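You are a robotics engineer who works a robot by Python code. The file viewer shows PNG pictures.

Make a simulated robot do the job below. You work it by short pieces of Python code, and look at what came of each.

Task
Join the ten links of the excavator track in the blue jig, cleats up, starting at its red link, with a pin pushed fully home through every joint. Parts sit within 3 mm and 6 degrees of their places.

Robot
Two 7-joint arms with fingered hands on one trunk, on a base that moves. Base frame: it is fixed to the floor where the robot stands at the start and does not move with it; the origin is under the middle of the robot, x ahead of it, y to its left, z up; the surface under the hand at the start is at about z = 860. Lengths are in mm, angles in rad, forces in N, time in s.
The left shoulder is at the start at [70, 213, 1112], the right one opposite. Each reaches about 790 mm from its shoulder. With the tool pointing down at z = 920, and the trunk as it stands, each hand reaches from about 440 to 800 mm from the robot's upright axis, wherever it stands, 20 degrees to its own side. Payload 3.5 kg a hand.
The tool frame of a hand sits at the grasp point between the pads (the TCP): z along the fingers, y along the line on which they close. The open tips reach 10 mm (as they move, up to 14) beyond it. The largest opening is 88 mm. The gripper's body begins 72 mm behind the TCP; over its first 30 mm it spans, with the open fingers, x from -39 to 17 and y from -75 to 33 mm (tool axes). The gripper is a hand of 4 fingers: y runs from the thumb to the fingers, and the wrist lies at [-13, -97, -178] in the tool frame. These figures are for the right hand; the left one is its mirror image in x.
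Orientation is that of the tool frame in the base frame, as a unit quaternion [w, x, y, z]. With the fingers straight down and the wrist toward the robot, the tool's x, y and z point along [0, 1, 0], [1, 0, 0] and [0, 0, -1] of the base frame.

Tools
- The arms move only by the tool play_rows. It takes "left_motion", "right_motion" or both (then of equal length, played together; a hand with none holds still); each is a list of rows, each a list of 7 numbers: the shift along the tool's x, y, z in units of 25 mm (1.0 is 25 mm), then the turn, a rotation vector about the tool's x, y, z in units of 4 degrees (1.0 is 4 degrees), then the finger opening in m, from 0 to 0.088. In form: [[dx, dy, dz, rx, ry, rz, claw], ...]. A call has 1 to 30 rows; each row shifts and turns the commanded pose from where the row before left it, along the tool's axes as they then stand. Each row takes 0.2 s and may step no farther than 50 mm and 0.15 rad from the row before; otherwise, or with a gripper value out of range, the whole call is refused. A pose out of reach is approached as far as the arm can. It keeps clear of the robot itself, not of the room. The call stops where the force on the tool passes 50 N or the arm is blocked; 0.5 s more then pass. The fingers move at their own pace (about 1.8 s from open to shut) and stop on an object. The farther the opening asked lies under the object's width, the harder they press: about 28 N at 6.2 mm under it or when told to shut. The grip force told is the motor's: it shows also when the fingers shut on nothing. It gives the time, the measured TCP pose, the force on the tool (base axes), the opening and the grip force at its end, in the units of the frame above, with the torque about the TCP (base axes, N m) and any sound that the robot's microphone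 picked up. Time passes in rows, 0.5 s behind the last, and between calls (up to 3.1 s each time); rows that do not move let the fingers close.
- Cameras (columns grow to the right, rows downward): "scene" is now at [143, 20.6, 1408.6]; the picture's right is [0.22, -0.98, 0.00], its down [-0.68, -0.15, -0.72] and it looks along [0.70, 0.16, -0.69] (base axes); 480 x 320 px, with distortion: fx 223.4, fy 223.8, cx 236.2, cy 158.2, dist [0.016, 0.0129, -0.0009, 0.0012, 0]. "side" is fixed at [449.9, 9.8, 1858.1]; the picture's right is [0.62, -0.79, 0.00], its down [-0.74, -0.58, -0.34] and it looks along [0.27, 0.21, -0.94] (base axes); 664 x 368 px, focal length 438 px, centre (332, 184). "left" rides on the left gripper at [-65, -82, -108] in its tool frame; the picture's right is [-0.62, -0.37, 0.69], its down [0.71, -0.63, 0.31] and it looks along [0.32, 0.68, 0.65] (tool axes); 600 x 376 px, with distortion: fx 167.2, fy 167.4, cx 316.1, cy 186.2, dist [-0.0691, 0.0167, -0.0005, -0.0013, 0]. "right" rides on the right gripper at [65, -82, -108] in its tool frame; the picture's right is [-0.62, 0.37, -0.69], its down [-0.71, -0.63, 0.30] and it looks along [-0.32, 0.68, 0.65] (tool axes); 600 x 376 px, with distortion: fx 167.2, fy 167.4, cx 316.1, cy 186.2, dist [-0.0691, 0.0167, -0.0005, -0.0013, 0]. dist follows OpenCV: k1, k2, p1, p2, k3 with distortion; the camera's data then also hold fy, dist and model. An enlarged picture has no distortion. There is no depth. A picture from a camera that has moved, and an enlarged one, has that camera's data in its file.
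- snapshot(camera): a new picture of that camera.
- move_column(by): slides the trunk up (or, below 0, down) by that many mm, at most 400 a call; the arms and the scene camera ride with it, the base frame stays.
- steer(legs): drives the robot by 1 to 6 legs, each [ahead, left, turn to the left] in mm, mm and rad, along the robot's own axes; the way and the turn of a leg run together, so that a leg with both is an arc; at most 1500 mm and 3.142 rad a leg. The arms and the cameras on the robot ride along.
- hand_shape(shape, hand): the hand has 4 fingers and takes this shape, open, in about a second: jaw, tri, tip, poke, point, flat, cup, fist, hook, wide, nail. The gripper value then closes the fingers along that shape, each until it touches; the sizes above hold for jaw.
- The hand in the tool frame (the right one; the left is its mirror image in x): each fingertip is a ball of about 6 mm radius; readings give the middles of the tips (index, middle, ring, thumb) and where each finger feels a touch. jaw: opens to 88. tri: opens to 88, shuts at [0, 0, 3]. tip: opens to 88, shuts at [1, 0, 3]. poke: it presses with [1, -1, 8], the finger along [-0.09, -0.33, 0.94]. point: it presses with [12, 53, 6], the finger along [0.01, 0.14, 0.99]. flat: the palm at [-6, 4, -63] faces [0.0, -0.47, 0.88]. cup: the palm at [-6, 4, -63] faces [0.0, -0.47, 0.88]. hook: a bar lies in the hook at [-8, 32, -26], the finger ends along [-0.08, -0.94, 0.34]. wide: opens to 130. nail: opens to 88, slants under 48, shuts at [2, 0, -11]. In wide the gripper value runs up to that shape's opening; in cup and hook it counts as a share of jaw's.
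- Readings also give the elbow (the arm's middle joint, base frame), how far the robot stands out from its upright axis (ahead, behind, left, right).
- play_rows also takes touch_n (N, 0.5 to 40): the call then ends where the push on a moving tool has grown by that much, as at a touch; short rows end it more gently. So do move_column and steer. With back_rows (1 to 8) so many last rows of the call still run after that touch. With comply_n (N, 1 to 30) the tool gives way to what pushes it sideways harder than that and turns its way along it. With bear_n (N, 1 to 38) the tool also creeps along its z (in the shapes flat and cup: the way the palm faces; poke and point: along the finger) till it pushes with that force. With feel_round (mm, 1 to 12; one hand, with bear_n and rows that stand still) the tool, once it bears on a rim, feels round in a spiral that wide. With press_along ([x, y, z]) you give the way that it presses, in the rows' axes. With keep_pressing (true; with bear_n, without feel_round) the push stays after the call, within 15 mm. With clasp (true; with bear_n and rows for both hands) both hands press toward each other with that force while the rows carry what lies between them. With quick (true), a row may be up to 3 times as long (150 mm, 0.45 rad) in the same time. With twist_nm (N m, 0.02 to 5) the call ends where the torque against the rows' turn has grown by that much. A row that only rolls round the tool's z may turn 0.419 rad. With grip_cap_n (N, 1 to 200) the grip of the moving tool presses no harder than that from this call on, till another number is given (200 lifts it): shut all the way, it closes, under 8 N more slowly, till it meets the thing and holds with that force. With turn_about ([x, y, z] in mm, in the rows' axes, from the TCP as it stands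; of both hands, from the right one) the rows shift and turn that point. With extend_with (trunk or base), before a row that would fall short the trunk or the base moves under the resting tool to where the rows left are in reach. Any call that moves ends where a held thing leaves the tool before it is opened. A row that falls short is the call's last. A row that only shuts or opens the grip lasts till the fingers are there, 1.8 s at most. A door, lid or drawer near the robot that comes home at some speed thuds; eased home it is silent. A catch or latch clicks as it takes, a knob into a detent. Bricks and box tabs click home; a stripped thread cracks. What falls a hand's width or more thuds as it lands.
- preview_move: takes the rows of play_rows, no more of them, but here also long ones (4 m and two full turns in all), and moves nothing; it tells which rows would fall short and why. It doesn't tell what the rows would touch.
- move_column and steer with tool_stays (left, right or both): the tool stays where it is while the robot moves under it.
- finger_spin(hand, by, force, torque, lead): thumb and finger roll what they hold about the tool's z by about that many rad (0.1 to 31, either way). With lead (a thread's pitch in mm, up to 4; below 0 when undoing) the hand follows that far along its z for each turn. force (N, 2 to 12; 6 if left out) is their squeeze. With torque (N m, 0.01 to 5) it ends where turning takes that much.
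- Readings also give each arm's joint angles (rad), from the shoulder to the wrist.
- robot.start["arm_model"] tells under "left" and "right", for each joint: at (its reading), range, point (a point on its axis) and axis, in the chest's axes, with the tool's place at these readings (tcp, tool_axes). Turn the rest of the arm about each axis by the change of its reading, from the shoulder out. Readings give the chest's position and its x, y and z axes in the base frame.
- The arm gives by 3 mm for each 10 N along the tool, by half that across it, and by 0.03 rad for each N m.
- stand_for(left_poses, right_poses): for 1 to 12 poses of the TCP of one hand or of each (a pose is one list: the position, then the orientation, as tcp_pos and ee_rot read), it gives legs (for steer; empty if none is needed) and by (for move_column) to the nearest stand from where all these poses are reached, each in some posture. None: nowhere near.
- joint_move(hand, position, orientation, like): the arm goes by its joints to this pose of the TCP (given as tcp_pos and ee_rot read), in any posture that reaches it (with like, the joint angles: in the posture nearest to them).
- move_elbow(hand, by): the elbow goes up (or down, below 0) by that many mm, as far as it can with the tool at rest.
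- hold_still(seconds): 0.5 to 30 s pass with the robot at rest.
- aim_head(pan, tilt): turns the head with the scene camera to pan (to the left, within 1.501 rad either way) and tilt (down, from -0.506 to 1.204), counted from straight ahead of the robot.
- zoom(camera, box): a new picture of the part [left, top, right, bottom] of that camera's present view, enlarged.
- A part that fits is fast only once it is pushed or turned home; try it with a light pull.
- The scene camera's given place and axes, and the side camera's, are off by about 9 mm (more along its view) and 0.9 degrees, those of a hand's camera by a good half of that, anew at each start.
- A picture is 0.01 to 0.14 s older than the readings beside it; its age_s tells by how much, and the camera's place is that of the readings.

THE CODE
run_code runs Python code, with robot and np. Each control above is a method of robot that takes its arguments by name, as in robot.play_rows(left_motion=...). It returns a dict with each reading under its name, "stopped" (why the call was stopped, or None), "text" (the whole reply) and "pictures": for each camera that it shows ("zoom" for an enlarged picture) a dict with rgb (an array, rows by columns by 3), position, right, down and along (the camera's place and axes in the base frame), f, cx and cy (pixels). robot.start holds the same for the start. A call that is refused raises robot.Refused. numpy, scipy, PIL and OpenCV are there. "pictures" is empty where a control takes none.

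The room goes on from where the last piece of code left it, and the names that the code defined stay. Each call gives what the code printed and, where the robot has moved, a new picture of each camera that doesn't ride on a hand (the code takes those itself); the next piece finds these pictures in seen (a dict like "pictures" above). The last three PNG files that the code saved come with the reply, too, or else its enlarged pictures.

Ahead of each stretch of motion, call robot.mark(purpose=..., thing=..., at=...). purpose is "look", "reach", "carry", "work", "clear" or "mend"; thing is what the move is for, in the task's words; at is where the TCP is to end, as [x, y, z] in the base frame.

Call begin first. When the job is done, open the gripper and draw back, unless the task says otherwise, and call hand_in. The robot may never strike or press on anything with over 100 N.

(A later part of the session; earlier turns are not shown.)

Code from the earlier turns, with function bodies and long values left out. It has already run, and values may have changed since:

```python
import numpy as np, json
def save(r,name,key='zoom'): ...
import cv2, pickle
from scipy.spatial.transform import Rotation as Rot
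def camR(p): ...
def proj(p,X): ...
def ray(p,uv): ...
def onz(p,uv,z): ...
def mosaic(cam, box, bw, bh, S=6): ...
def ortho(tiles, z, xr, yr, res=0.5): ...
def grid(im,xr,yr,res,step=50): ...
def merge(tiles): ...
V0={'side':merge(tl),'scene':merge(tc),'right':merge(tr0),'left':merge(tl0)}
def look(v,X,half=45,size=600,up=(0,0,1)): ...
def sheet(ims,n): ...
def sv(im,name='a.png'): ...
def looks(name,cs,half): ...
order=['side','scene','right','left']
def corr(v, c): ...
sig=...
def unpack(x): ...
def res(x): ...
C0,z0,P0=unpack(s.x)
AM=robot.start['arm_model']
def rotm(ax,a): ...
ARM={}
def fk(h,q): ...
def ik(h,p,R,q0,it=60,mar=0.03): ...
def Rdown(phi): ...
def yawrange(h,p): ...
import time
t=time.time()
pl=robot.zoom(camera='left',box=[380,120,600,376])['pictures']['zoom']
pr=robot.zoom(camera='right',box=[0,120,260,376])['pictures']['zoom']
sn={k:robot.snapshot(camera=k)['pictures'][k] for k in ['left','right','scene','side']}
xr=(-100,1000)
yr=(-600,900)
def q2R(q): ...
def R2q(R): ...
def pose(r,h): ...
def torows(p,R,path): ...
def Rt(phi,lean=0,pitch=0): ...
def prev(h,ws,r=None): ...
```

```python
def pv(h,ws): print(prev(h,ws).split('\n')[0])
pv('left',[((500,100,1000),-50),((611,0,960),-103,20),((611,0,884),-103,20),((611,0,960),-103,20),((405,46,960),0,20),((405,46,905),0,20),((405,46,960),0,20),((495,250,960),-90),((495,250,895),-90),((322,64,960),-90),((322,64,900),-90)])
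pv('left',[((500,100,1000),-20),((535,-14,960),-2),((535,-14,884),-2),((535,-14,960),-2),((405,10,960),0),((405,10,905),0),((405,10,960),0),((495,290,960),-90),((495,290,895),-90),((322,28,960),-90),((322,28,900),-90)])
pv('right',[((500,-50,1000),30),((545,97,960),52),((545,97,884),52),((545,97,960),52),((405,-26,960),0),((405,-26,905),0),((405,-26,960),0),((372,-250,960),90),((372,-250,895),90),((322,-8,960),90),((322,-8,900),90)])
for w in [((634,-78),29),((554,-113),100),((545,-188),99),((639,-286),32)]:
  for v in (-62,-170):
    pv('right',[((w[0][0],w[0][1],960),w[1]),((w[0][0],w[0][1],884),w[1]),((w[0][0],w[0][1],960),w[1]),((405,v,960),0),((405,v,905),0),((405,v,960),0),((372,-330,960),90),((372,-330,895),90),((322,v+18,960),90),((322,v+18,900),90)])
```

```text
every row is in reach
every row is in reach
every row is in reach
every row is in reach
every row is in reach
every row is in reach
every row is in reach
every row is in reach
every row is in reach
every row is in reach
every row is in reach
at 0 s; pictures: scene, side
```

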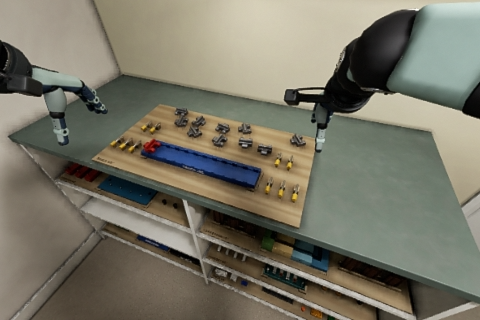

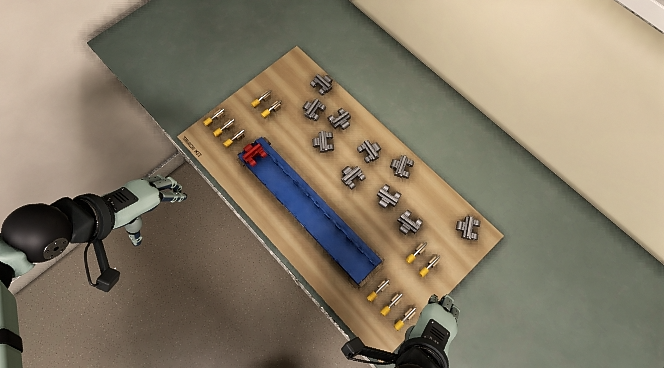

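```python
src=r'''
import numpy as np, cv2
from scipy.spatial.transform import Rotation as Rot
from scipy.ndimage import gaussian_filter1d
PAR={}
SH={'link':dict(bl=8.3,bw=24.5,bh=14.5,cb=3.8,ct=2.9,cw=23.8,ch=23.5,hp=18,kr=7.5,kz=7.5,sw=9.5,oi=10.3,oo=21.8,hr=3.3,nh=5.3),
    'pin':dict(hr=6.8,hl=20,sr=2.9,sl=37,tl=6,tr=0.9),
    'jig':dict(a0=-20,a1=391,bn=-28,bf=44,h=20,p=36,rb0=25.5,rb1=29.5,rh=4,fb0=22.5,fl=8,fh=9,nb1=-25.2,nl=5.5,nh=1.5,fo=18,no=0),
    'board':dict(l=350,w=195),'ball':dict(r=6)}
for t in SH:
    for k,v in SH[t].items(): PAR[t+':'+k]=float(v)
def shp(t,P=None):
    P=P or PAR
    return {k:P[t+':'+k] for k in SH[t]}
HE=[(0,1),(1,2),(2,3),(3,0),(4,5),(5,6),(6,7),(7,4),(0,4),(1,5),(2,6),(3,7)]
HF=[(0,3,2),(4,5,6),(0,1,5),(1,2,6),(2,3,7),(3,0,4)]
class G:
    def __init__(s,cam,ths=None,solid=True): s.P=[];s.T=[];s.S=[];s.cam=cam;s.ths=ths;s.out=[];s.solid=solid
    def line(s,a,b,n):
        a=np.array(a,float);b=np.array(b,float);t=(0.1+0.8*(np.arange(n)+.5)/n if n<12 else 0.03+0.94*(np.arange(n)+.5)/n)[:,None]
        s.P.append(a+(b-a)*t); s.T.append(np.tile(b-a,(n,1)))
    def hexa(s,x0,x1,y0,y1,z0,z1,n,dx=0,edges=range(12)):
        C=np.array([[x0,y0,z0],[x1,y0,z0],[x1,y1,z0],[x0,y1,z0],[x0+dx,y0,z1],[x1-dx,y0,z1],[x1-dx,y1,z1],[x0+dx,y1,z1]],float)
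        for e in edges:
            i,j=HE[e]; s.line(C[i],C[j],n[2] if e>=8 else n[e%2])
        if s.solid:
            N=np.array([np.cross(C[b]-C[a],C[c]-C[a]) for a,b,c in HF]); N/=np.linalg.norm(N,axis=1)[:,None]+1e-12
            s.S.append((N,np.array([N[i]@C[HF[i][0]] for i in range(6)])))
    def circ(s,x,y,z,r,n,t0=0,t1=2*np.pi):
        t=t0+(t1-t0)*(np.arange(n)+.5)/n
        s.P.append(np.c_[x+r*np.cos(t),np.full(n,y),z+r*np.sin(t)]); s.T.append(np.c_[-np.sin(t),np.zeros(n),np.cos(t)])
    def cyl(s,x,z,y0,y1,r0,r1,n):
        if s.ths is None:
            k=(r1-r0)/(y1-y0); d=np.array([s.cam[0]-x,s.cam[2]-z]); D=np.linalg.norm(d)
            c=np.arccos(np.clip((r0+k*(s.cam[1]-y0))/D,-1,1)); a=np.arctan2(d[1],d[0]); th=(a+c,a-c)
        else: th=s.ths[len(s.out)]
        s.out.append(th)
        if n:
            for t in th: s.line((x+r0*np.cos(t),y0,z+r0*np.sin(t)),(x+r1*np.cos(t),y1,z+r1*np.sin(t)),n)
        if s.solid:
            t=np.arange(24)*np.pi/12; k=(r1-r0)/(y1-y0)
            N=np.r_[np.c_[np.cos(t),np.full(24,-k),np.sin(t)],[[0,1,0],[0,-1,0]]]
            s.S.append((N,np.r_[x*np.cos(t)+z*np.sin(t)+r0-k*y0-0.05,y1,-y0]))
def g_link(g,d):
    bl,bw,bh,hp,kr,kz,nh=[d[k] for k in 'bl bw bh hp kr kz nh'.split()]
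    g.hexa(-bl,bl,-bw,bw,0,bh,(6,16,5))
    g.hexa(-d['cb'],d['cb'],-d['cw'],d['cw'],bh,d['ch'],(3,16,3),dx=d['cb']-d['ct'],edges=[1,3,4,5,6,7,8,9,10,11])
    for sx,y0,y1 in ((-1,-d['sw'],d['sw']),(1,-d['oo'],-d['oi']),(1,d['oi'],d['oo'])):
        x=sx*hp; g.cyl(x,kz,y0,y1,kr,kr,7 if sx<0 else 5)
        c=0 if sx>0 else np.pi
        for y in (y0,y1):
            g.circ(x,y,kz,kr,16,c-2.2,c+2.2); g.circ(x,y,kz,d['hr'],12)
            g.line((sx*(bl+.3),y,kz+nh),(sx*(hp-5.5),y,kz+nh),2)
        xs=sorted((sx*(bl-1),x)); g.hexa(xs[0],xs[1],y0,y1,kz-nh,kz+nh,None,edges=[])
def g_pin(g,d):
    hr,hl,sr,sl=d['hr'],d['hl'],d['sr'],d['sl']
    g.cyl(0,0,-hl,0,hr,hr,12); g.circ(0,-hl+.3,0,hr-.3,28); g.circ(0,-.3,0,hr-.3,28)
    g.cyl(0,0,0,sl,sr,sr,20); g.cyl(0,0,sl,sl+d['tl'],sr,d['tr'],3)
def g_jig(g,d):
    g.hexa(d['a0'],d['a1'],d['bn'],d['bf'],-d['h'],0,(120,20,6),edges=[4,5,6,7,8,9,10,11])
    g.hexa(d['a0'],d['a1'],d['rb0'],d['rb1'],0,d['rh'],(90,2,2),edges=[0,4,5,6,7])
    for k in range(11):
        a=d['fo']+k*d['p']; g.hexa(a-d['fl'],a+d['fl'],d['fb0'],d['rb0']+.1,0,d['fh'],(6,2,4),edges=[4,5,6,7,8,9,10,11])
        a=d['no']+k*d['p']; g.hexa(a-d['nl'],a+d['nl'],d['bn'],d['nb1'],0,d['nh'],(5,2,1),edges=[5,6,7])
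def g_board(g,d): g.hexa(-d['l'],d['l'],-d['w'],d['w'],-12,0,(100,60,2),edges=[5,6,7])
GEO={'link':g_link,'pin':g_pin,'jig':g_jig,'board':g_board}
PK=['x','y','z','yaw','pitch','roll']
OBJ={}
def addobj(n,t,v,zref=None):
    OBJ[n]=dict(type=t,zref=zref)
    for k,x in zip(PK,list(v)+[0]*(6-len(v))): PAR[n+'.'+k]=float(x)
def eul(y,p,r):
    cy,sy,cp,sp,cr,sr=np.cos(y),np.sin(y),np.cos(p),np.sin(p),np.cos(r),np.sin(r)
    return np.array([[cy*cp,cy*sp*sr-sy*cr,cy*sp*cr+sy*sr],[sy*cp,sy*sp*sr+cy*cr,sy*sp*cr-cy*sr],[-sp,cp*sr,cp*cr]])
def opose(n):
    v=[PAR[n+'.'+k] for k in PK]; p=np.array(v[:3])
    for z in (OBJ[n]['zref'] or []): p[2]+=PAR[z]
    return p,eul(*v[3:])
def setpose(n,t,p,R):
    addobj(n,t,list(p)+list(Rot.from_matrix(R).as_euler('ZYX')))
def rv(v):
    v=np.array(v,float);a=np.linalg.norm(v)
    if a<1e-12: return np.eye(3)
    x,y,z=v/a;K=np.array([[0,-z,y],[z,0,-x],[-y,x,0]]); return np.eye(3)+np.sin(a)*K+(1-np.cos(a))*K@K
def vpose(v):
    R=np.array([v['right'],v['down'],v['along']]); p=v['position']
    for pre in v['corr']:
        c=[PAR.setdefault(pre+'.%d'%i,0.) for i in range(6)]
        p=p+np.array(c[:3])@R; R=rv(c[3:]).T@R
    return p,R
def cview(v):
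    p,R=vpose(v); w=dict(v); w['position']=p; w['right'],w['down'],w['along']=R; w['corr']=[]; return w
def MM(v,n):
    pc,Rc=vpose(v); p,R=opose(n); return np.c_[Rc@R,Rc@(p-pc)]
def prep(v):
    if 'img' not in v: v['img']=(np.sqrt(v['rgb'].astype(np.float32)/255)*255).astype(np.float16)
    return v
def scene(v,names):
    pc,Rc=vpose(v); out={}
    for n in names:
        p,R=opose(n); cl=R.T@(pc-p); g=G(cl); GEO[OBJ[n]['type']](g,shp(OBJ[n]['type']))
        P=np.vstack(g.P); out[n]=dict(p=p,R=R,cl=cl,g=g,P=P,T=np.vstack(g.T),lo=P.min(0)-3,hi=P.max(0)+3)
    return out
def hit(X,c,N,dd,eps):
    a=X@N.T-(dd-eps); b=(c-X)@N.T
    with np.errstate(divide='ignore',invalid='ignore'): t=-a/b
    t0=np.where(b<0,t,0).max(1).clip(0); t1=np.where(b>0,t,1).min(1).clip(max=1)
    return t0<t1
BN=np.r_[np.eye(3),-np.eye(3)]
def visible(sc,n):
    o=sc[n]; Xw=o['P']@o['R'].T+o['p']; vis=np.ones(len(Xw),bool)
    for m,q in sc.items():
        if OBJ[m]['type']=='board': continue
        X=(Xw-q['p'])@q['R']; idx=np.where(vis&hit(X,q['cl'],BN,np.r_[q['hi'],-q['lo']],0))[0]
        if len(idx)==0: continue
        for N,dd in q['g'].S: vis[idx[hit(X[idx],q['cl'],N,dd,0.12 if m==n else 0.25)]]=False
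    return vis
def pj(v,M,X):
    c=X@M[:,:3].T+M[:,3]; return np.c_[v['f']*c[:,0]/c[:,2]+v['cx'],v['f']*c[:,1]/c[:,2]+v['cy']],c
def measure(v,sc,n,rng,thr=2.0,shape=()):
    o=sc[n]; M=MM(v,n); uv,c=pj(v,M,o['P']); H,W=v['rgb'].shape[:2]
    ok=(c[:,2]>20)&(uv[:,0]>8)&(uv[:,0]<W-9)&(uv[:,1]>8)&(uv[:,1]<H-9)
    if ok.sum()<5: return None
    ok&=visible(sc,n); idx=np.where(ok)[0]
    if 'mask' in v: idx=idx[v['mask'][uv[idx,1].astype(int),uv[idx,0].astype(int)]]
    if len(idx)<5: return None
    X=o['P'][idx]; T=o['T'][idx]; T=T/np.linalg.norm(T,axis=1)[:,None]; uv=uv[idx]; sc_=v['f']/np.median(c[idx,2])
    t=pj(v,M,X+T*0.05)[0]-uv; ln=np.linalg.norm(t,axis=1); t/=ln[:,None]+1e-12; nr=np.c_[-t[:,1],t[:,0]]
    Rp=max(rng*sc_,2.0); st=0.5 if Rp<12 else 1.0; K=int((Rp+4)/st); s=np.arange(-K,K+1)*st
    x0,y0=np.maximum(uv.min(0)-Rp-20,0).astype(int); x1,y1=(uv.max(0)+Rp+20).astype(int)
    img=np.sqrt(v['rgb'][y0:y1,x0:x1].astype(np.float32)*255)
    prof=0
    for k in np.linspace(-1,1,5)*max(0.45*sc_,1):
        Q=(uv[:,None,:]+s[None,:,None]*nr[:,None,:]+k*t[:,None,:]-[x0,y0]).astype(np.float32)
        prof=prof+cv2.remap(img,Q[...,0],Q[...,1],cv2.INTER_LINEAR,borderMode=cv2.BORDER_REPLICATE)/5
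    gr=np.linalg.norm(gaussian_filter1d(prof,max(0.9,0.18*sc_)/st,axis=1,order=1,mode='nearest'),axis=2)/st
    pk=np.zeros_like(gr,bool); pk[:,1:-1]=(gr[:,1:-1]>=gr[:,:-2])&(gr[:,1:-1]>gr[:,2:]); pk&=np.abs(s)<=Rp
    score=np.where(pk,np.sqrt(gr)*np.exp(-0.5*(s/(0.7*Rp))**2),0); j=score.argmax(1).clip(1,len(s)-2); i=np.arange(len(j))
    a,b,cc=gr[i,j-1],gr[i,j],gr[i,j+1]; d=s[j]+st*np.clip(0.5*(a-cc)/(a-2*b+cc-1e-9),-1,1)
    good=(score.max(1)>0)&(b>thr)&(ln>0.25*0.05*sc_)
    m=dict(v=v,n=n,X=X[good],nr=nr[good],tg=(uv+d[:,None]*nr)[good],w=np.clip(b[good]/6,0.3,1),sc=sc_,dX={},s0={},nvis=len(idx))
    ty=OBJ[n]['type']; d0=shp(ty)
    for k in shape:
        if k.startswith(ty+':'):
            d1=dict(d0); d1[k.split(':')[1]]+=0.01; g=G(o['cl'],o['g'].out,False); GEO[ty](g,d1)
            m['dX'][k]=((np.vstack(g.P)-o['P'])/0.01)[idx][good]; m['s0'][k]=PAR[k]
    return m if good.sum()>=5 else None
def mres(m):
    X=m['X']
    for k,D in m['dX'].items(): X=X+D*(PAR[k]-m['s0'][k])
    M=MM(m['v'],m['n']); uv,c=pj(m['v'],M,X)
    return ((uv-m['tg'])*m['nr']).sum(1),X,M,c
def solve(ms,free,prior,it=4,cs=0.3):
    ix={k:i for i,k in enumerate(free)}; N=len(free)
    for _ in range(it):
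        H=np.zeros((N,N)); gv=np.zeros(N)
        for m in ms:
            r,X,M,c=mres(m); f=m['v']['f']; nr=m['nr']
            JX=np.c_[nr[:,0]/c[:,2],nr[:,1]/c[:,2],-(nr[:,0]*c[:,0]+nr[:,1]*c[:,1])/c[:,2]**2]*f
            ks=[p+'.%d'%i for p in m['v']['corr'] for i in range(6)]+[m['n']+'.'+k for k in PK]+list(OBJ[m['n']]['zref'] or [])
            cols={}
            for k in ks:
                if k in ix:
                    x=PAR[k]; PAR[k]=x+1e-5; dM=(MM(m['v'],m['n'])-M)/1e-5; PAR[k]=x
                    cols[k]=(JX*(X@dM[:,:3].T+dM[:,3])).sum(1)
            for k,D in m['dX'].items():
                if k in ix: cols[k]=cols.get(k,0)+(JX*(D@M[:,:3].T)).sum(1)
            if not cols: continue
            J=np.array(list(cols.values())).T; ii=[ix[k] for k in cols]
            sg=np.hypot(0.5,cs*m['sc']*0.6); w=m['w']/(1+(r/sg)**2)/sg**2*0.3
            H[np.ix_(ii,ii)]+=J.T@(J*w[:,None]); gv[ii]+=J.T@(w*r)
        for k,i in ix.items():
            if k in prior: mu,s=prior[k]; H[i,i]+=1/s**2; gv[i]+=(PAR[k]-mu)/s**2
            else: H[i,i]+=1e-2
        dx=-np.linalg.solve(H,gv)
        for k,i in ix.items(): PAR[k]+=dx[i]
    return dict(zip(free,np.sqrt(np.diag(np.linalg.inv(H)))))
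def fit(views,free,prior={},rngs=(2,1.2,0.8,0.6),only=None):
    shape=[k for k in free if ':' in k]
    for rng in rngs:
        ms=[]
        for v in views:
            sc=scene(v,v['objs'])
            for n in v['objs']:
                if (only and n not in only) or n in v.get('skip',()): continue
                m=measure(v,sc,n,rng,shape=shape)
                if m: ms.append(m)
        sd=solve(ms,free,prior,cs=max(0.25,rng*0.4))
    return ms,sd
def stats(ms):
    return ' '.join('%s/%s:%d/%d,%.2f'%(m['v'].get('name',''),m['n'],len(m['X']),m['nvis'],np.median(np.abs(mres(m)[0]))/m['sc']) for m in ms)
def draw(v,names):
    im=v['rgb'].copy(); sc=scene(v,names)
    for n in names:
        uv,c=pj(v,MM(v,n),sc[n]['P']); ok=visible(sc,n)&(c[:,2]>20)&(np.abs(uv)<1e4).all(1)
        for u in uv[ok]: cv2.circle(im,(int(u[0]*16),int(u[1]*16)),20,(0,255,0),-1,cv2.LINE_AA,4)
    return im
'''
open('vis.py','w').write(src); exec(src)
for k in order:
    V0[k]['corr']=['cam.'+k]; V0[k]['name']=k+'0'
    V0[k]['mask']=cv2.erode(V0[k]['mask'].astype(np.uint8),np.ones((25,25),np.uint8))>0
    for i in range(6): PAR['cam.%s.%d'%(k,i)]=float(C0[k][i])
PAR['bz']=872.3; PAR['pz']=20.5
LI={1:(922.5,421.5,172),2:(850,392,-84.5),3:(868.5,322,71),4:(795,319,-47),5:(845.5,212.5,158),6:(767,210.5,-100.7),7:(856,132,-70),8:(771,110.5,1),9:(750,37,0),10:(827,-75,-67)}
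for i,(x,y,a) in LI.items(): addobj('L%d'%i,'link',(x,y,0,np.radians(a)),['bz'])
ja=np.radians(-99.15)
addobj('jig','jig',(662.6,430,20.6,ja),['bz']); addobj('L0','link',(662.6,430,20.6,ja),['bz'])
PI={1:(659,492.5),2:(665,531.5),3:(671,571),4:(775,473),5:(781,512),6:(580,5.5),7:(573.5,-33),8:(567,-73),9:(697,-13.5),10:(690,-52)}
for i,(x,y) in PI.items(): addobj('P%d'%i,'pin',(x,y,0,ja),['bz','pz'])
addobj('board','board',(720,226,0,ja),['bz']); PAR['board:l']=350; PAR['board:w']=193
ALL=list(OBJ)
def show(v,X,half,size=600,names=None,up=None):
    w=cview(v); p=look(w,X,half,size,up=up or ((1,0,0) if v['name'].startswith('side') else (0,0,1))); p['corr']=[]
    return draw(p,names if names is not None else v['objs'])
for k in order: V0[k]['objs']=ALL
sv(show(V0['side'],(720,226,880),400,(1500,900)),'a.png')
```

```text
at 0 s; pictures: a.png
```

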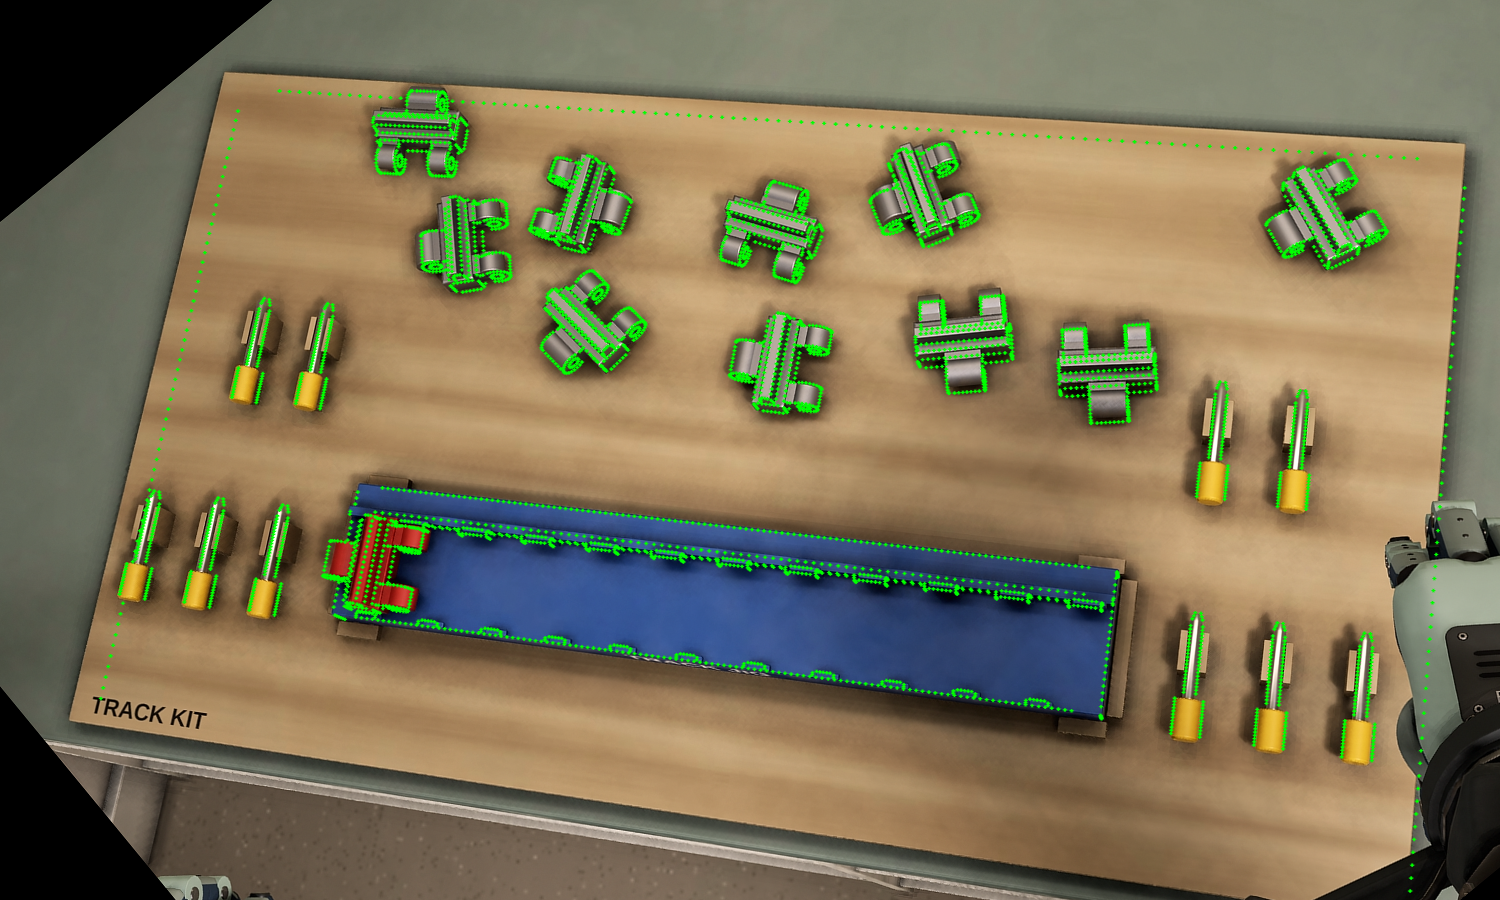

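```python
del OBJ['board']; ALL=list(OBJ)
for k in order: V0[k]['objs']=list(ALL)
V0['left']['skip']=['P4','P5']
def pk(ns,ks): return [n+'.'+k for n in ns for k in ks]
def ck(pre): return [pre+'.%d'%i for i in range(6)]
PRI={}
for k in order:
    for i in range(6): PRI['cam.%s.%d'%(k,i)]=(0,sig[k][i])
for t in ('link','pin','jig'):
    for k,v in SH[t].items(): PRI[t+':'+k]=(v,1.0)
PRI['jig:no']=(0,0.001); PRI['jig:nb1']=(-25.2,0.3);PRI['jig:bn']=(-28,0.3); PRI['jig:h']=(20,0.01)
t=time.time()
VS=[V0[k] for k in order]
ms,sd=fit(VS,pk(ALL,['x','y','yaw'])+['pz'],PRI,rngs=(3,2,1.5))
print(time.time()-t)
SHK=[t+':'+k for t in ('link','pin','jig') for k in SH[t]]
CK=sum([ck('cam.'+k) for k in order],[])
ms,sd=fit(VS,pk(ALL,['x','y','yaw'])+['pz','bz','jig.z','L0.z']+SHK+CK,PRI,rngs=(1.5,1.2,1,0.8,0.6))
print(time.time()-t)
for t_ in ('link','pin','jig'): print({k:round(v,2) for k,v in shp(t_).items()})
print({k:round(PAR[k],2) for k in ['pz','bz','jig.z','L0.z']})
print(stats(ms))
sv(sheet([show(V0[k],opose('L6')[0]+[0,0,10],40) for k in order],2),'a.png')
sv(sheet([show(V0[k],(600,40,890),60) for k in order],2),'b.png')
```

```text
1.951242208480835
10.805657625198364
{'bl': np.float64(9.23), 'bw': np.float64(24.84), 'bh': np.float64(14.36), 'cb': np.float64(3.92), 'ct': np.float64(2.94), 'cw': np.float64(23.94), 'ch': np.float64(23.45), 'hp': np.float64(17.98), 'kr': np.float64(7.83), 'kz': np.float64(6.82), 'sw': np.float64(9.59), 'oi': np.float64(10.34), 'oo': np.float64(21.95), 'hr': np.float64(3.29), 'nh': np.float64(6.4)}
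{'hr': np.float64(6.38), 'hl': np.float64(20.0), 'sr': np.float64(3.4), 'sl': np.float64(37.0), 'tl': np.float64(5.89), 'tr': np.float64(0.67)}
{'a0': np.float64(-22.94), 'a1': np.float64(390.1), 'bn': np.float64(-28.13), 'bf': np.float64(45.09), 'h': np.float64(20.0), 'p': np.float64(36.0), 'rb0': np.float64(26.22), 'rb1': np.float64(30.96), 'rh': np.float64(5.01), 'fb0': np.float64(22.71), 'fl': np.float64(8.49), 'fh': np.float64(9.65), 'nb1': np.float64(-25.39), 'nl': np.float64(5.8), 'nh': np.float64(1.89), 'fo': np.float64(17.75), 'no': np.float64(0.0)}
{'pz': np.float64(18.3), 'bz': np.float64(871.52), 'jig.z': np.float64(20.94), 'L0.z': np.float64(23.46)}
side0/L1:197/267,0.45 side0/L2:216/269,0.38 side0/L3:260/268,0.11 side0/L4:292/295,0.12 side0/L5:268/271,0.10 side0/L6:265/272,0.09 side0/L7:293/295,0.12 side0/L8:229/274,0.23 side0/L9:248/284,0.29 side0/L10:268/271,0.10 side0/jig:779/866,0.13 side0/L0:209/272,0.30 side0/P1:57/70,0.30 side0/P2:65/70,0.26 side0/P3:63/70,0.23 side0/P4:59/70,0.26 side0/P5:62/70,0.34 side0/P6:67/70,0.16 side0/P7:67/70,0.14 side0/P8:68/70,0.17 side0/P9:70/70,0.17 side0/P10:70/70,0.13 scene0/L1:207/219,0.51 scene0/L2:212/261,0.57 scene0/L3:229/233,0.15 scene0/L4:264/265,0.17 scene0/L5:231/235,0.17 scene0/L6:262/263,0.21 scene0/L7:268/268,0.18 scene0/L8:172/207,0.40 scene0/L9:183/216,0.34 scene0/L10:261/262,0.17 scene0/jig:792/842,0.18 scene0/L0:178/237,0.37 scene0/P1:64/68,0.58 scene0/P2:62/68,0.50 scene0/P3:67/68,0.38 scene0/P4:67/68,0.37 scene0/P5:65/68,0.35 scene0/P6:66/66,0.24 scene0/P7:66/66,0.19 scene0/P8:66/66,0.16 scene0/P9:66/66,0.26 scene0/P10:66/66,0.27 right0/L1:15/22,0.53 right0/L2:75/120,0.51 right0/L3:217/222,0.20 right0/L4:279/282,0.16 right0/L5:235/241,0.19 right0/L6:229/242,0.17 right0/L7:273/282,0.21 right0/L8:174/226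,0.40 right0/L9:188/233,0.37 right0/L10:257/264,0.28 right0/jig:511/647,0.12 right0/P6:65/70,0.10 right0/P7:64/70,0.09 right0/P8:64/70,0.12 right0/P9:68/68,0.15 right0/P10:68/68,0.11 left0/L1:218/239,0.40 left0/L2:210/263,0.63 left0/L3:262/265,0.17 left0/L4:230/241,0.18 left0/L5:213/232,0.27 left0/L6:281/282,0.19 left0/L7:237/241,0.21 left0/L8:181/229,0.44 left0/L9:183/232,0.40 left0/L10:215/220,0.19 left0/jig:747/844,0.19 left0/L0:211/263,0.48 left0/P1:64/68,0.40 left0/P2:65/68,0.37 left0/P3:64/68,0.57 left0/P6:41/68,0.15 left0/P7:37/68,0.17 left0/P8:34/68,0.32 left0/P9:37/66,0.37 left0/P10:34/66,0.34
at 0 s; pictures: a.png, b.png
```

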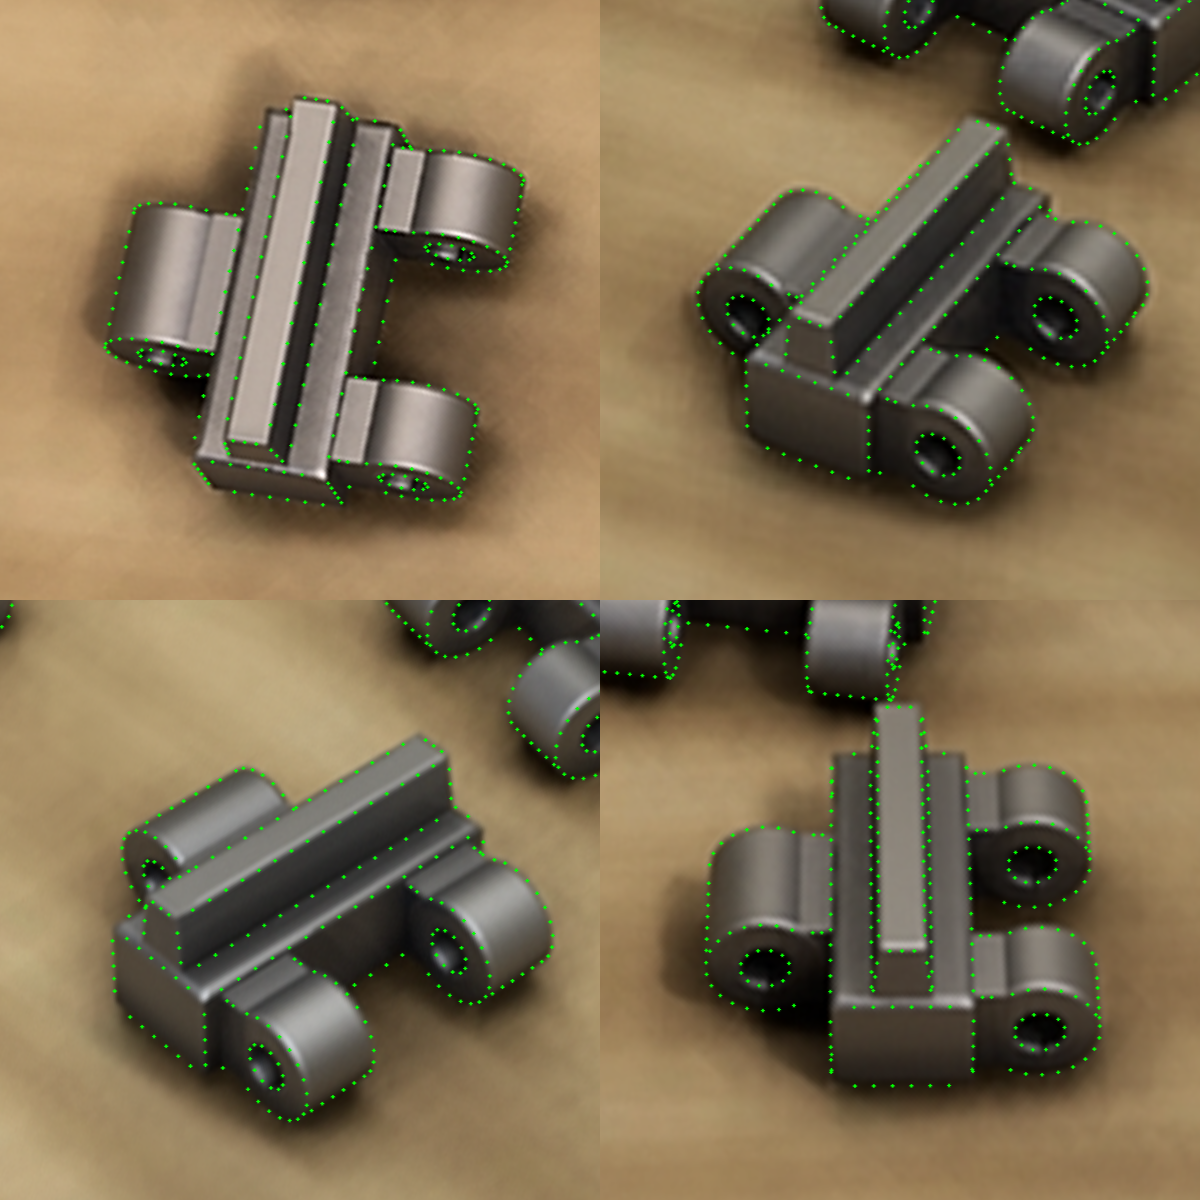

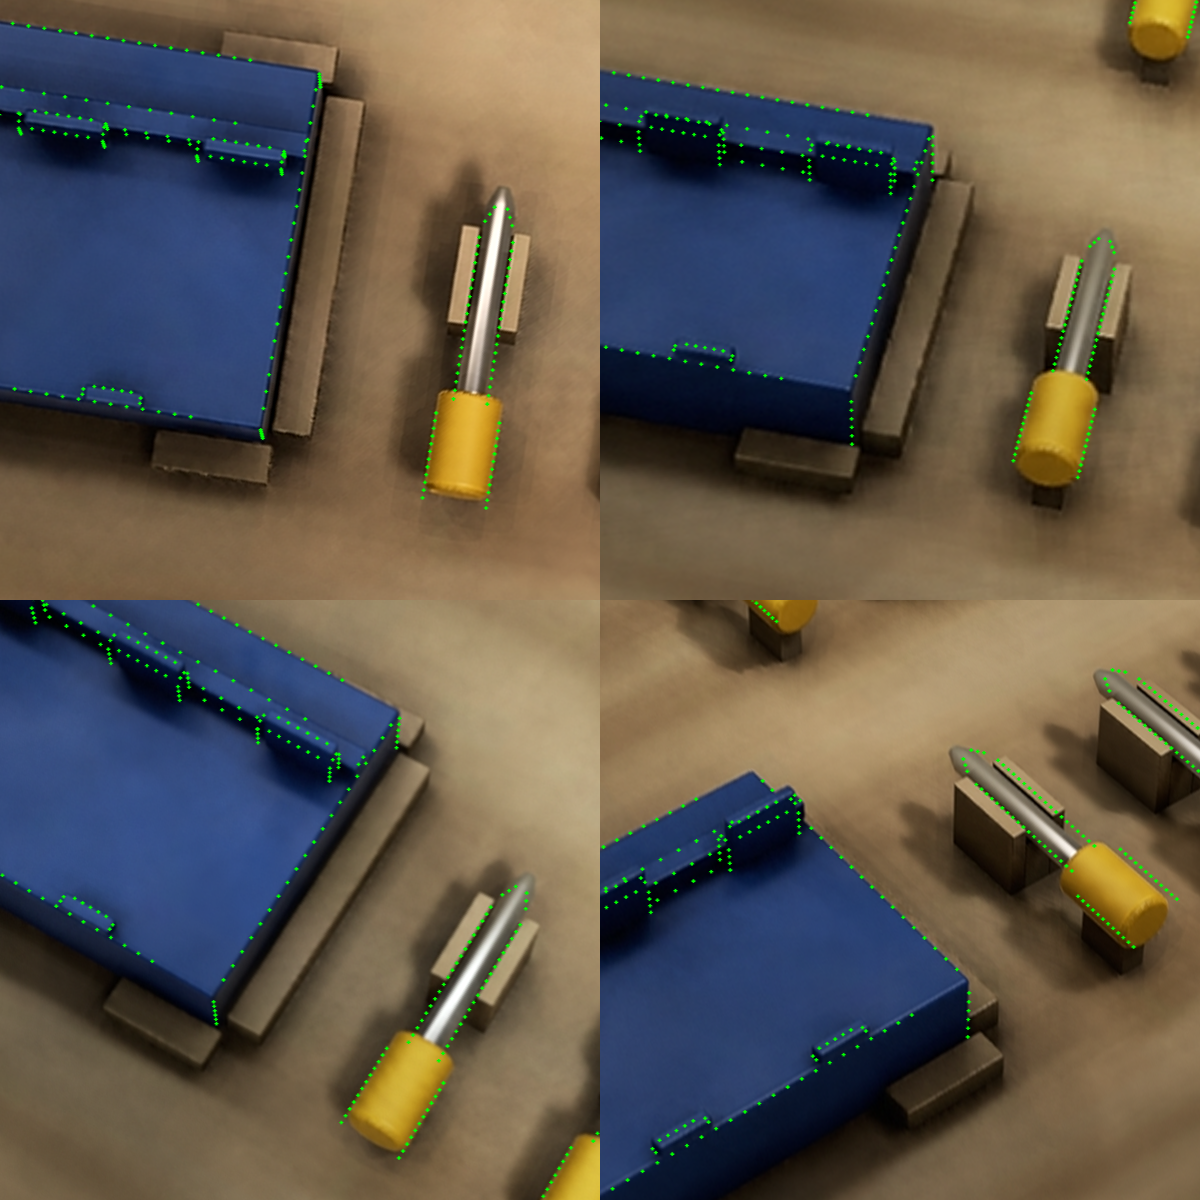

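```python
src2=r'''
def g_link(g,d):
    bl,bw,bh,hp,kr,kz,nh=[d[k] for k in 'bl bw bh hp kr kz nh'.split()]
    g.hexa(-bl,bl,-bw,bw,d['b0'],bh,(6,16,5))
    g.hexa(-d['cb'],d['cb'],-d['cw'],d['cw'],bh,d['ch'],(3,16,3),dx=d['cb']-d['ct'],edges=[1,3,4,5,6,7,8,9,10,11])
    for sx,y0,y1 in ((-1,-d['sw'],d['sw']),(1,-d['oo'],-d['oi']),(1,d['oi'],d['oo'])):
        x=sx*hp; g.cyl(x,kz,y0,y1,kr,kr,7 if sx<0 else 5)
        c=0 if sx>0 else np.pi
        for y in (y0,y1):
            g.circ(x,y,kz,kr,16,c-2.1,c+2.1); g.circ(x,y,kz,d['hr'],12)
            g.line((sx*(bl+.3),y,kz+nh),(sx*(hp-5),y,kz+nh),2)
        xs=sorted((sx*(bl-1),x)); g.hexa(xs[0],xs[1],y0,y1,kz-nh,kz+nh,None,edges=[])
def g_pin(g,d):
    hr,hl,sr,sl=d['hr'],d['hl'],d['sr'],d['sl']
    g.cyl(0,0,-hl+1,-1,hr,hr,12); g.circ(0,-hl+.5,0,hr-.2,28); g.circ(0,-.5,0,hr-.2,28)
    g.cyl(0,0,0,sl,sr,sr,20); g.cyl(0,0,sl,sl+d['tl'],sr,d['tr'],4); g.circ(0,sl+d['tl'],0,d['tr'],6)
GEO['link']=g_link; GEO['pin']=g_pin
def coarse(views,n,steps,top=1,cap=12):
    # steps: list of 6 arrays (shift along the object's axes, turn about them); best oriented-gradient score
    import itertools
    Gd=np.array(list(itertools.product(*steps)),float); Rs=Rot.from_rotvec(Gd[:,3:]).as_matrix(); tot=np.zeros(len(Gd))
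    for v in views:
        if n not in v['objs'] or n in v.get('skip',()): continue
        sc=scene(v,v['objs']); o=sc[n]; M=MM(v,n); uv,c=pj(v,M,o['P']); H,W=v['rgb'].shape[:2]
        ok=(c[:,2]>20)&(uv[:,0]>8)&(uv[:,0]<W-9)&(uv[:,1]>8)&(uv[:,1]<H-9)
        if ok.sum()<5: continue
        ok&=visible(sc,n); idx=np.where(ok)[0]
        if 'mask' in v: idx=idx[v['mask'][uv[idx,1].astype(int),uv[idx,0].astype(int)]]
        if len(idx)<5: continue
        X=o['P'][idx];T=o['T'][idx];uv=uv[idx];s=v['f']/np.median(c[idx,2])
        t=pj(v,M,X+T/np.linalg.norm(T,axis=1)[:,None]*0.05)[0]-uv; t/=np.linalg.norm(t,axis=1)[:,None]+1e-12
        x0,y0=np.maximum(uv.min(0)-15*s,0).astype(int); x1,y1=(uv.max(0)+15*s).astype(int)
        img=cv2.GaussianBlur(np.sqrt(v['rgb'][y0:y1,x0:x1].astype(np.float32)*255),(0,0),max(1,0.3*s))
        gx=cv2.Sobel(img,cv2.CV_32F,1,0)/8*max(1,s/3);gy=cv2.Sobel(img,cv2.CV_32F,0,1)/8*max(1,s/3)
        for i in range(0,len(Gd),4000):
            Y=np.einsum('gij,nj->gni',Rs[i:i+4000],X)+Gd[i:i+4000,None,:3]; C=Y@M[:,:3].T+M[:,3]
            U=(v['f']*C[...,0]/C[...,2]+v['cx']-x0).astype(np.float32); Vv=(v['f']*C[...,1]/C[...,2]+v['cy']-y0).astype(np.float32)
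            a=cv2.remap(gx,U,Vv,cv2.INTER_LINEAR);b=cv2.remap(gy,U,Vv,cv2.INTER_LINEAR)
            gn=np.linalg.norm(-a*t[None,:,1,None]+b*t[None,:,0,None],axis=2); gt=np.linalg.norm(a*t[None,:,0,None]+b*t[None,:,1,None],axis=2)
            tot[i:i+4000]+=np.sqrt(np.clip(gn-gt,0,cap)).sum(1)
    j=tot.argmax(); p,R=opose(n); dp=R@Gd[j,:3]
    for k,x in zip('xyz',dp): PAR[n+'.'+k]+=x
    for k,x in zip(PK[3:],Rot.from_matrix(R@Rs[j]).as_euler('ZYX')): PAR[n+'.'+k]=x
    return Gd[j],tot[j]/max(np.median(tot),1e-9)
def ar(a,s): return np.arange(-a,a+1e-9,s)
'''
open('vis2.py','w').write(src2); exec(src2)
SH['link'].update(b0=1.0,kz=8,kr=8,bh=15.4,ch=24.5,bl=9.2,nh=6.4,bw=25,cw=24,oo=22,cb=4,ct=3)
SH['pin'].update(hr=6.5,sr=3,sl=38,tl=6,tr=1); SH['jig']['h']=22
for k,v in SH['link'].items(): PAR['link:'+k]=v; PRI['link:'+k]=(v,0.5)
for k,v in SH['pin'].items(): PAR['pin:'+k]=v; PRI['pin:'+k]=(v,1)
PAR['jig:h']=22; PRI['jig:h']=(22,0.01);PRI['link:kz']=(8,0.01); PAR['bz']-=1.1; PAR['jig.z']=22; PAR['L0.z']=22; PAR['pz']=17
for k in ['a0','bf','rb0','rb1','rh','fh','fb0','fl']: PRI['jig:'+k]=(PAR['jig:'+k],1)
for n in ALL:
    if n=='jig': continue
    z=ar(3,0.5) if n[0]=='P' or n=='L0' else [0]
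    print(n,coarse(VS,n,[ar(4,0.5),ar(4,0.5),z,[0],[0],ar(0.06,0.02) if n[0]=='L' else [0]]))
```

```text
L1 (array([-1.5 ,  0.  ,  0.  ,  0.  ,  0.  , -0.02]), np.float64(1.614023713992126))
L2 (array([-4.  ,  0.  ,  0.  ,  0.  ,  0.  ,  0.04]), np.float64(1.8338393411520482))
L3 (array([0., 0., 0., 0., 0., 0.]), np.float64(1.7351152743817886))
L4 (array([0., 0., 0., 0., 0., 0.]), np.float64(1.9646747252842864))
L5 (array([0., 0., 0., 0., 0., 0.]), np.float64(1.7878862799102864))
L6 (array([0., 0., 0., 0., 0., 0.]), np.float64(1.897492822563425))
L7 (array([0., 0., 0., 0., 0., 0.]), np.float64(1.9426458988166697))
L8 (array([3.5, 0. , 0. , 0. , 0. , 0. ]), np.float64(1.8246486064221858))
L9 (array([4., 0., 0., 0., 0., 0.]), np.float64(1.94094899063433))
L10 (array([0., 0., 0., 0., 0., 0.]), np.float64(1.753784544505222))
L0 (array([ 4. ,  0.5, -0.5,  0. ,  0. ,  0. ]), np.float64(2.1763436317121863))
P1 (array([-0.5,  4. ,  1.5,  0. ,  0. ,  0. ]), np.float64(1.545348827166425))
P2 (array([-1.,  4.,  1.,  0.,  0.,  0.]), np.float64(1.609743976038416))
P3 (array([-1. ,  3.5,  1. ,  0. ,  0. ,  0. ]), np.float64(1.6111212016830077))
P4 (array([-1.5,  4. ,  0. ,  0. ,  0. ,  0. ]), np.float64(1.6600818337027268))
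P5 (array([-1.5,  4. ,  0. ,  0. ,  0. ,  0. ]), np.float64(1.7175369620673855))
P6 (array([0. , 3.5, 0. , 0. , 0. , 0. ]), np.float64(1.7995575309247727))
P7 (array([0., 2., 0., 0., 0., 0.]), np.float64(1.735004468431043))
P8 (array([0. , 3.5, 0. , 0. , 0. , 0. ]), np.float64(1.849504692726807))
P9 (array([0., 0., 0., 0., 0., 0.]), np.float64(1.8796702652283275))
P10 (array([0. , 0.5, 0. , 0. , 0. , 0. ]), np.float64(1.9486448685754043))
at 0 s; pictures: none, as the robot has not moved
```

```python
for n in ALL:
    if n=='jig': continue
    if n[0]=='P': PAR[n+'.z']=0
    coarse(VS,n,[ar(3,0.5),ar(3,0.5),[0],[0],[0],ar(0.04,0.02) if n[0]=='L' else [0]])
SHK=[t+':'+k for t in ('link','pin','jig') for k in SH[t]]
ms,sd=fit(VS,pk(ALL,['x','y','yaw'])+['pz','bz','jig.z','L0.z']+SHK+CK,PRI,rngs=(2,1.5,1.2,1,0.8,0.6))
def rep():
    for t_ in ('link','pin','jig'): print({k:round(float(v),2) for k,v in shp(t_).items()})
    print({k:round(float(PAR[k]),2) for k in ['pz','bz','jig.z','L0.z']})
def rel(n,base='jig'):
    p,R=opose(n);pb,Rb=opose(base); return np.r_[Rb.T@(p-pb),np.degrees(Rot.from_matrix(Rb.T@R).as_euler('ZYX'))]
rep()
print(stats(ms))
for n in ALL: print(n,opose(n)[0],rel(n))
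sv(sheet([show(V0[k],opose('L0')[0]+[0,0,10],50) for k in order],2),'a.png')
sv(sheet([show(V0[k],opose('P6')[0],45) for k in order],2),'b.png')
```

```text
{'bl': 9.2, 'bw': 24.92, 'bh': 15.56, 'cb': 3.89, 'ct': 2.97, 'cw': 24.03, 'ch': 24.58, 'hp': 17.99, 'kr': 7.84, 'kz': 8.0, 'sw': 9.61, 'oi': 10.35, 'oo': 22.0, 'hr': 3.3, 'nh': 6.33, 'b0': 1.33}
{'hr': 6.38, 'hl': 20.52, 'sr': 3.16, 'sl': 38.12, 'tl': 4.4, 'tr': 1.33}
{'a0': -23.28, 'a1': 390.55, 'bn': -28.13, 'bf': 45.24, 'h': 22.0, 'p': 36.01, 'rb0': 26.25, 'rb1': 31.03, 'rh': 5.11, 'fb0': 23.86, 'fl': 8.12, 'fh': 9.68, 'nb1': -25.2, 'nl': 5.5, 'nh': 1.5, 'fo': 18.79, 'no': 0.0}
{'pz': 16.96, 'bz': 870.49, 'jig.z': 21.75, 'L0.z': 22.63}
side0/L1:266/267,0.11 side0/L2:268/270,0.16 side0/L3:263/268,0.07 side0/L4:292/295,0.14 side0/L5:268/271,0.09 side0/L6:266/272,0.08 side0/L7:294/295,0.13 side0/L8:251/274,0.17 side0/L9:258/284,0.20 side0/L10:269/271,0.10 side0/jig:697/775,0.12 side0/L0:248/270,0.13 side0/P1:104/123,0.25 side0/P2:104/123,0.25 side0/P3:103/123,0.24 side0/P4:101/120,0.22 side0/P5:108/120,0.26 side0/P6:111/121,0.15 side0/P7:111/120,0.15 side0/P8:111/120,0.15 side0/P9:119/119,0.15 side0/P10:116/119,0.15 scene0/L1:221/232,0.23 scene0/L2:261/263,0.22 scene0/L3:231/233,0.16 scene0/L4:264/265,0.15 scene0/L5:229/234,0.17 scene0/L6:262/262,0.19 scene0/L7:268/268,0.17 scene0/L8:194/211,0.22 scene0/L9:196/214,0.18 scene0/L10:260/262,0.17 scene0/jig:714/748,0.15 scene0/L0:237/239,0.12 scene0/P1:110/118,0.31 scene0/P2:107/117,0.34 scene0/P3:111/117,0.37 scene0/P4:110/115,0.30 scene0/P5:106/115,0.35 scene0/P6:115/115,0.18 scene0/P7:115/115,0.18 scene0/P8:115/115,0.21 scene0/P9:112/112,0.17 scene0/P10:113/113,0.20 right0/L1:21/22,0.28 right0/L2:94/102,0.25 right0/L3:222/225,0.18 right0/L4:280/282,0.17 right0/L5:235/241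,0.18 right0/L6:232/242,0.17 right0/L7:276/282,0.22 right0/L8:207/226,0.17 right0/L9:211/233,0.20 right0/L10:257/264,0.24 right0/jig:434/585,0.10 right0/P6:113/118,0.16 right0/P7:115/119,0.15 right0/P8:115/118,0.11 right0/P9:115/116,0.18 right0/P10:114/115,0.23 left0/L1:213/231,0.34 left0/L2:281/282,0.23 left0/L3:262/265,0.14 left0/L4:231/242,0.16 left0/L5:217/235,0.23 left0/L6:282/283,0.22 left0/L7:237/240,0.22 left0/L8:222/226,0.19 left0/L9:228/232,0.15 left0/L10:223/228,0.20 left0/jig:700/747,0.12 left0/L0:260/265,0.16 left0/P1:113/119,0.33 left0/P2:115/118,0.29 left0/P3:111/118,0.28 left0/P6:101/117,0.18 left0/P7:102/118,0.23 left0/P8:102/118,0.20 left0/P9:100/115,0.25 left0/P10:101/116,0.26
L1 [929.737 423.52  870.485] [-36.932 261.934 -21.752 -89.294   0.      0.   ]
L2 [854.891 397.286 870.485] [  0.983 192.274 -21.752  15.727   0.      0.   ]
L3 [873.21  323.362 870.485] [ 71.005 222.228 -21.752 174.765   0.      0.   ]
L4 [798.57  320.448 870.485] [ 85.87  149.025 -21.752  51.881   0.      0.   ]
L5 [851.023 214.589 870.485] [ 181.929  217.8    -21.752 -101.543    0.       0.   ]
L6 [770.29  211.569 870.485] [197.877 138.6   -21.752  -2.246   0.      0.   ]
L7 [862.549 131.288 870.485] [262.298 242.556 -21.752  25.919   0.      0.   ]
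L8 [778.491 111.849 870.485] [294.985 162.711 -21.752 101.142   0.      0.   ]
L9 [756.48   37.191 870.485] [372.209 152.977 -21.752  97.441   0.      0.   ]
L10 [830.56  -75.503 870.485] [471.541 244.196 -21.752  31.918   0.      0.   ]
jig [665.272 429.138 892.237] [0. 0. 0. 0. 0. 0.]
L0 [665.564 427.582 893.117] [ 1.489  0.539  0.88  -0.122  0.     0.   ]
P1 [662.207 498.462 887.446] [-67.932 -14.16   -4.791  -2.911   0.      0.   ]
P2 [668.607 537.71  887.446] [-107.698  -14.147   -4.791   -2.879    0.       0.   ]
P3 [675.014 577.022 887.446] [-147.529  -14.137   -4.791   -3.069    0.       0.   ]
P4 [780.318 478.813 887.446] [-67.508 105.574  -4.791  -3.116   0.      0.   ]
P5 [786.716 518.178 887.446] [-107.389  105.567   -4.791   -3.304    0.       0.   ]
P6 [581.927   6.181 887.446] [430.853 -14.329  -4.791   0.053   0.      0.   ]
P7 [575.5   -33.204 887.446] [470.758 -14.346  -4.791  -0.034   0.      0.   ]
P8 [569.117 -72.656 887.446] [510.723 -14.31   -4.791  -0.148   0.      0.   ]
P9 [700.192 -13.072 887.446] [430.861 105.493  -4.791  -0.105   0.      0.   ]
P10 [693.792 -52.506 887.446] [470.81  105.509  -4.791  -0.087   0.      0.   ]
at 0 s; pictures: a.png, b.png
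```

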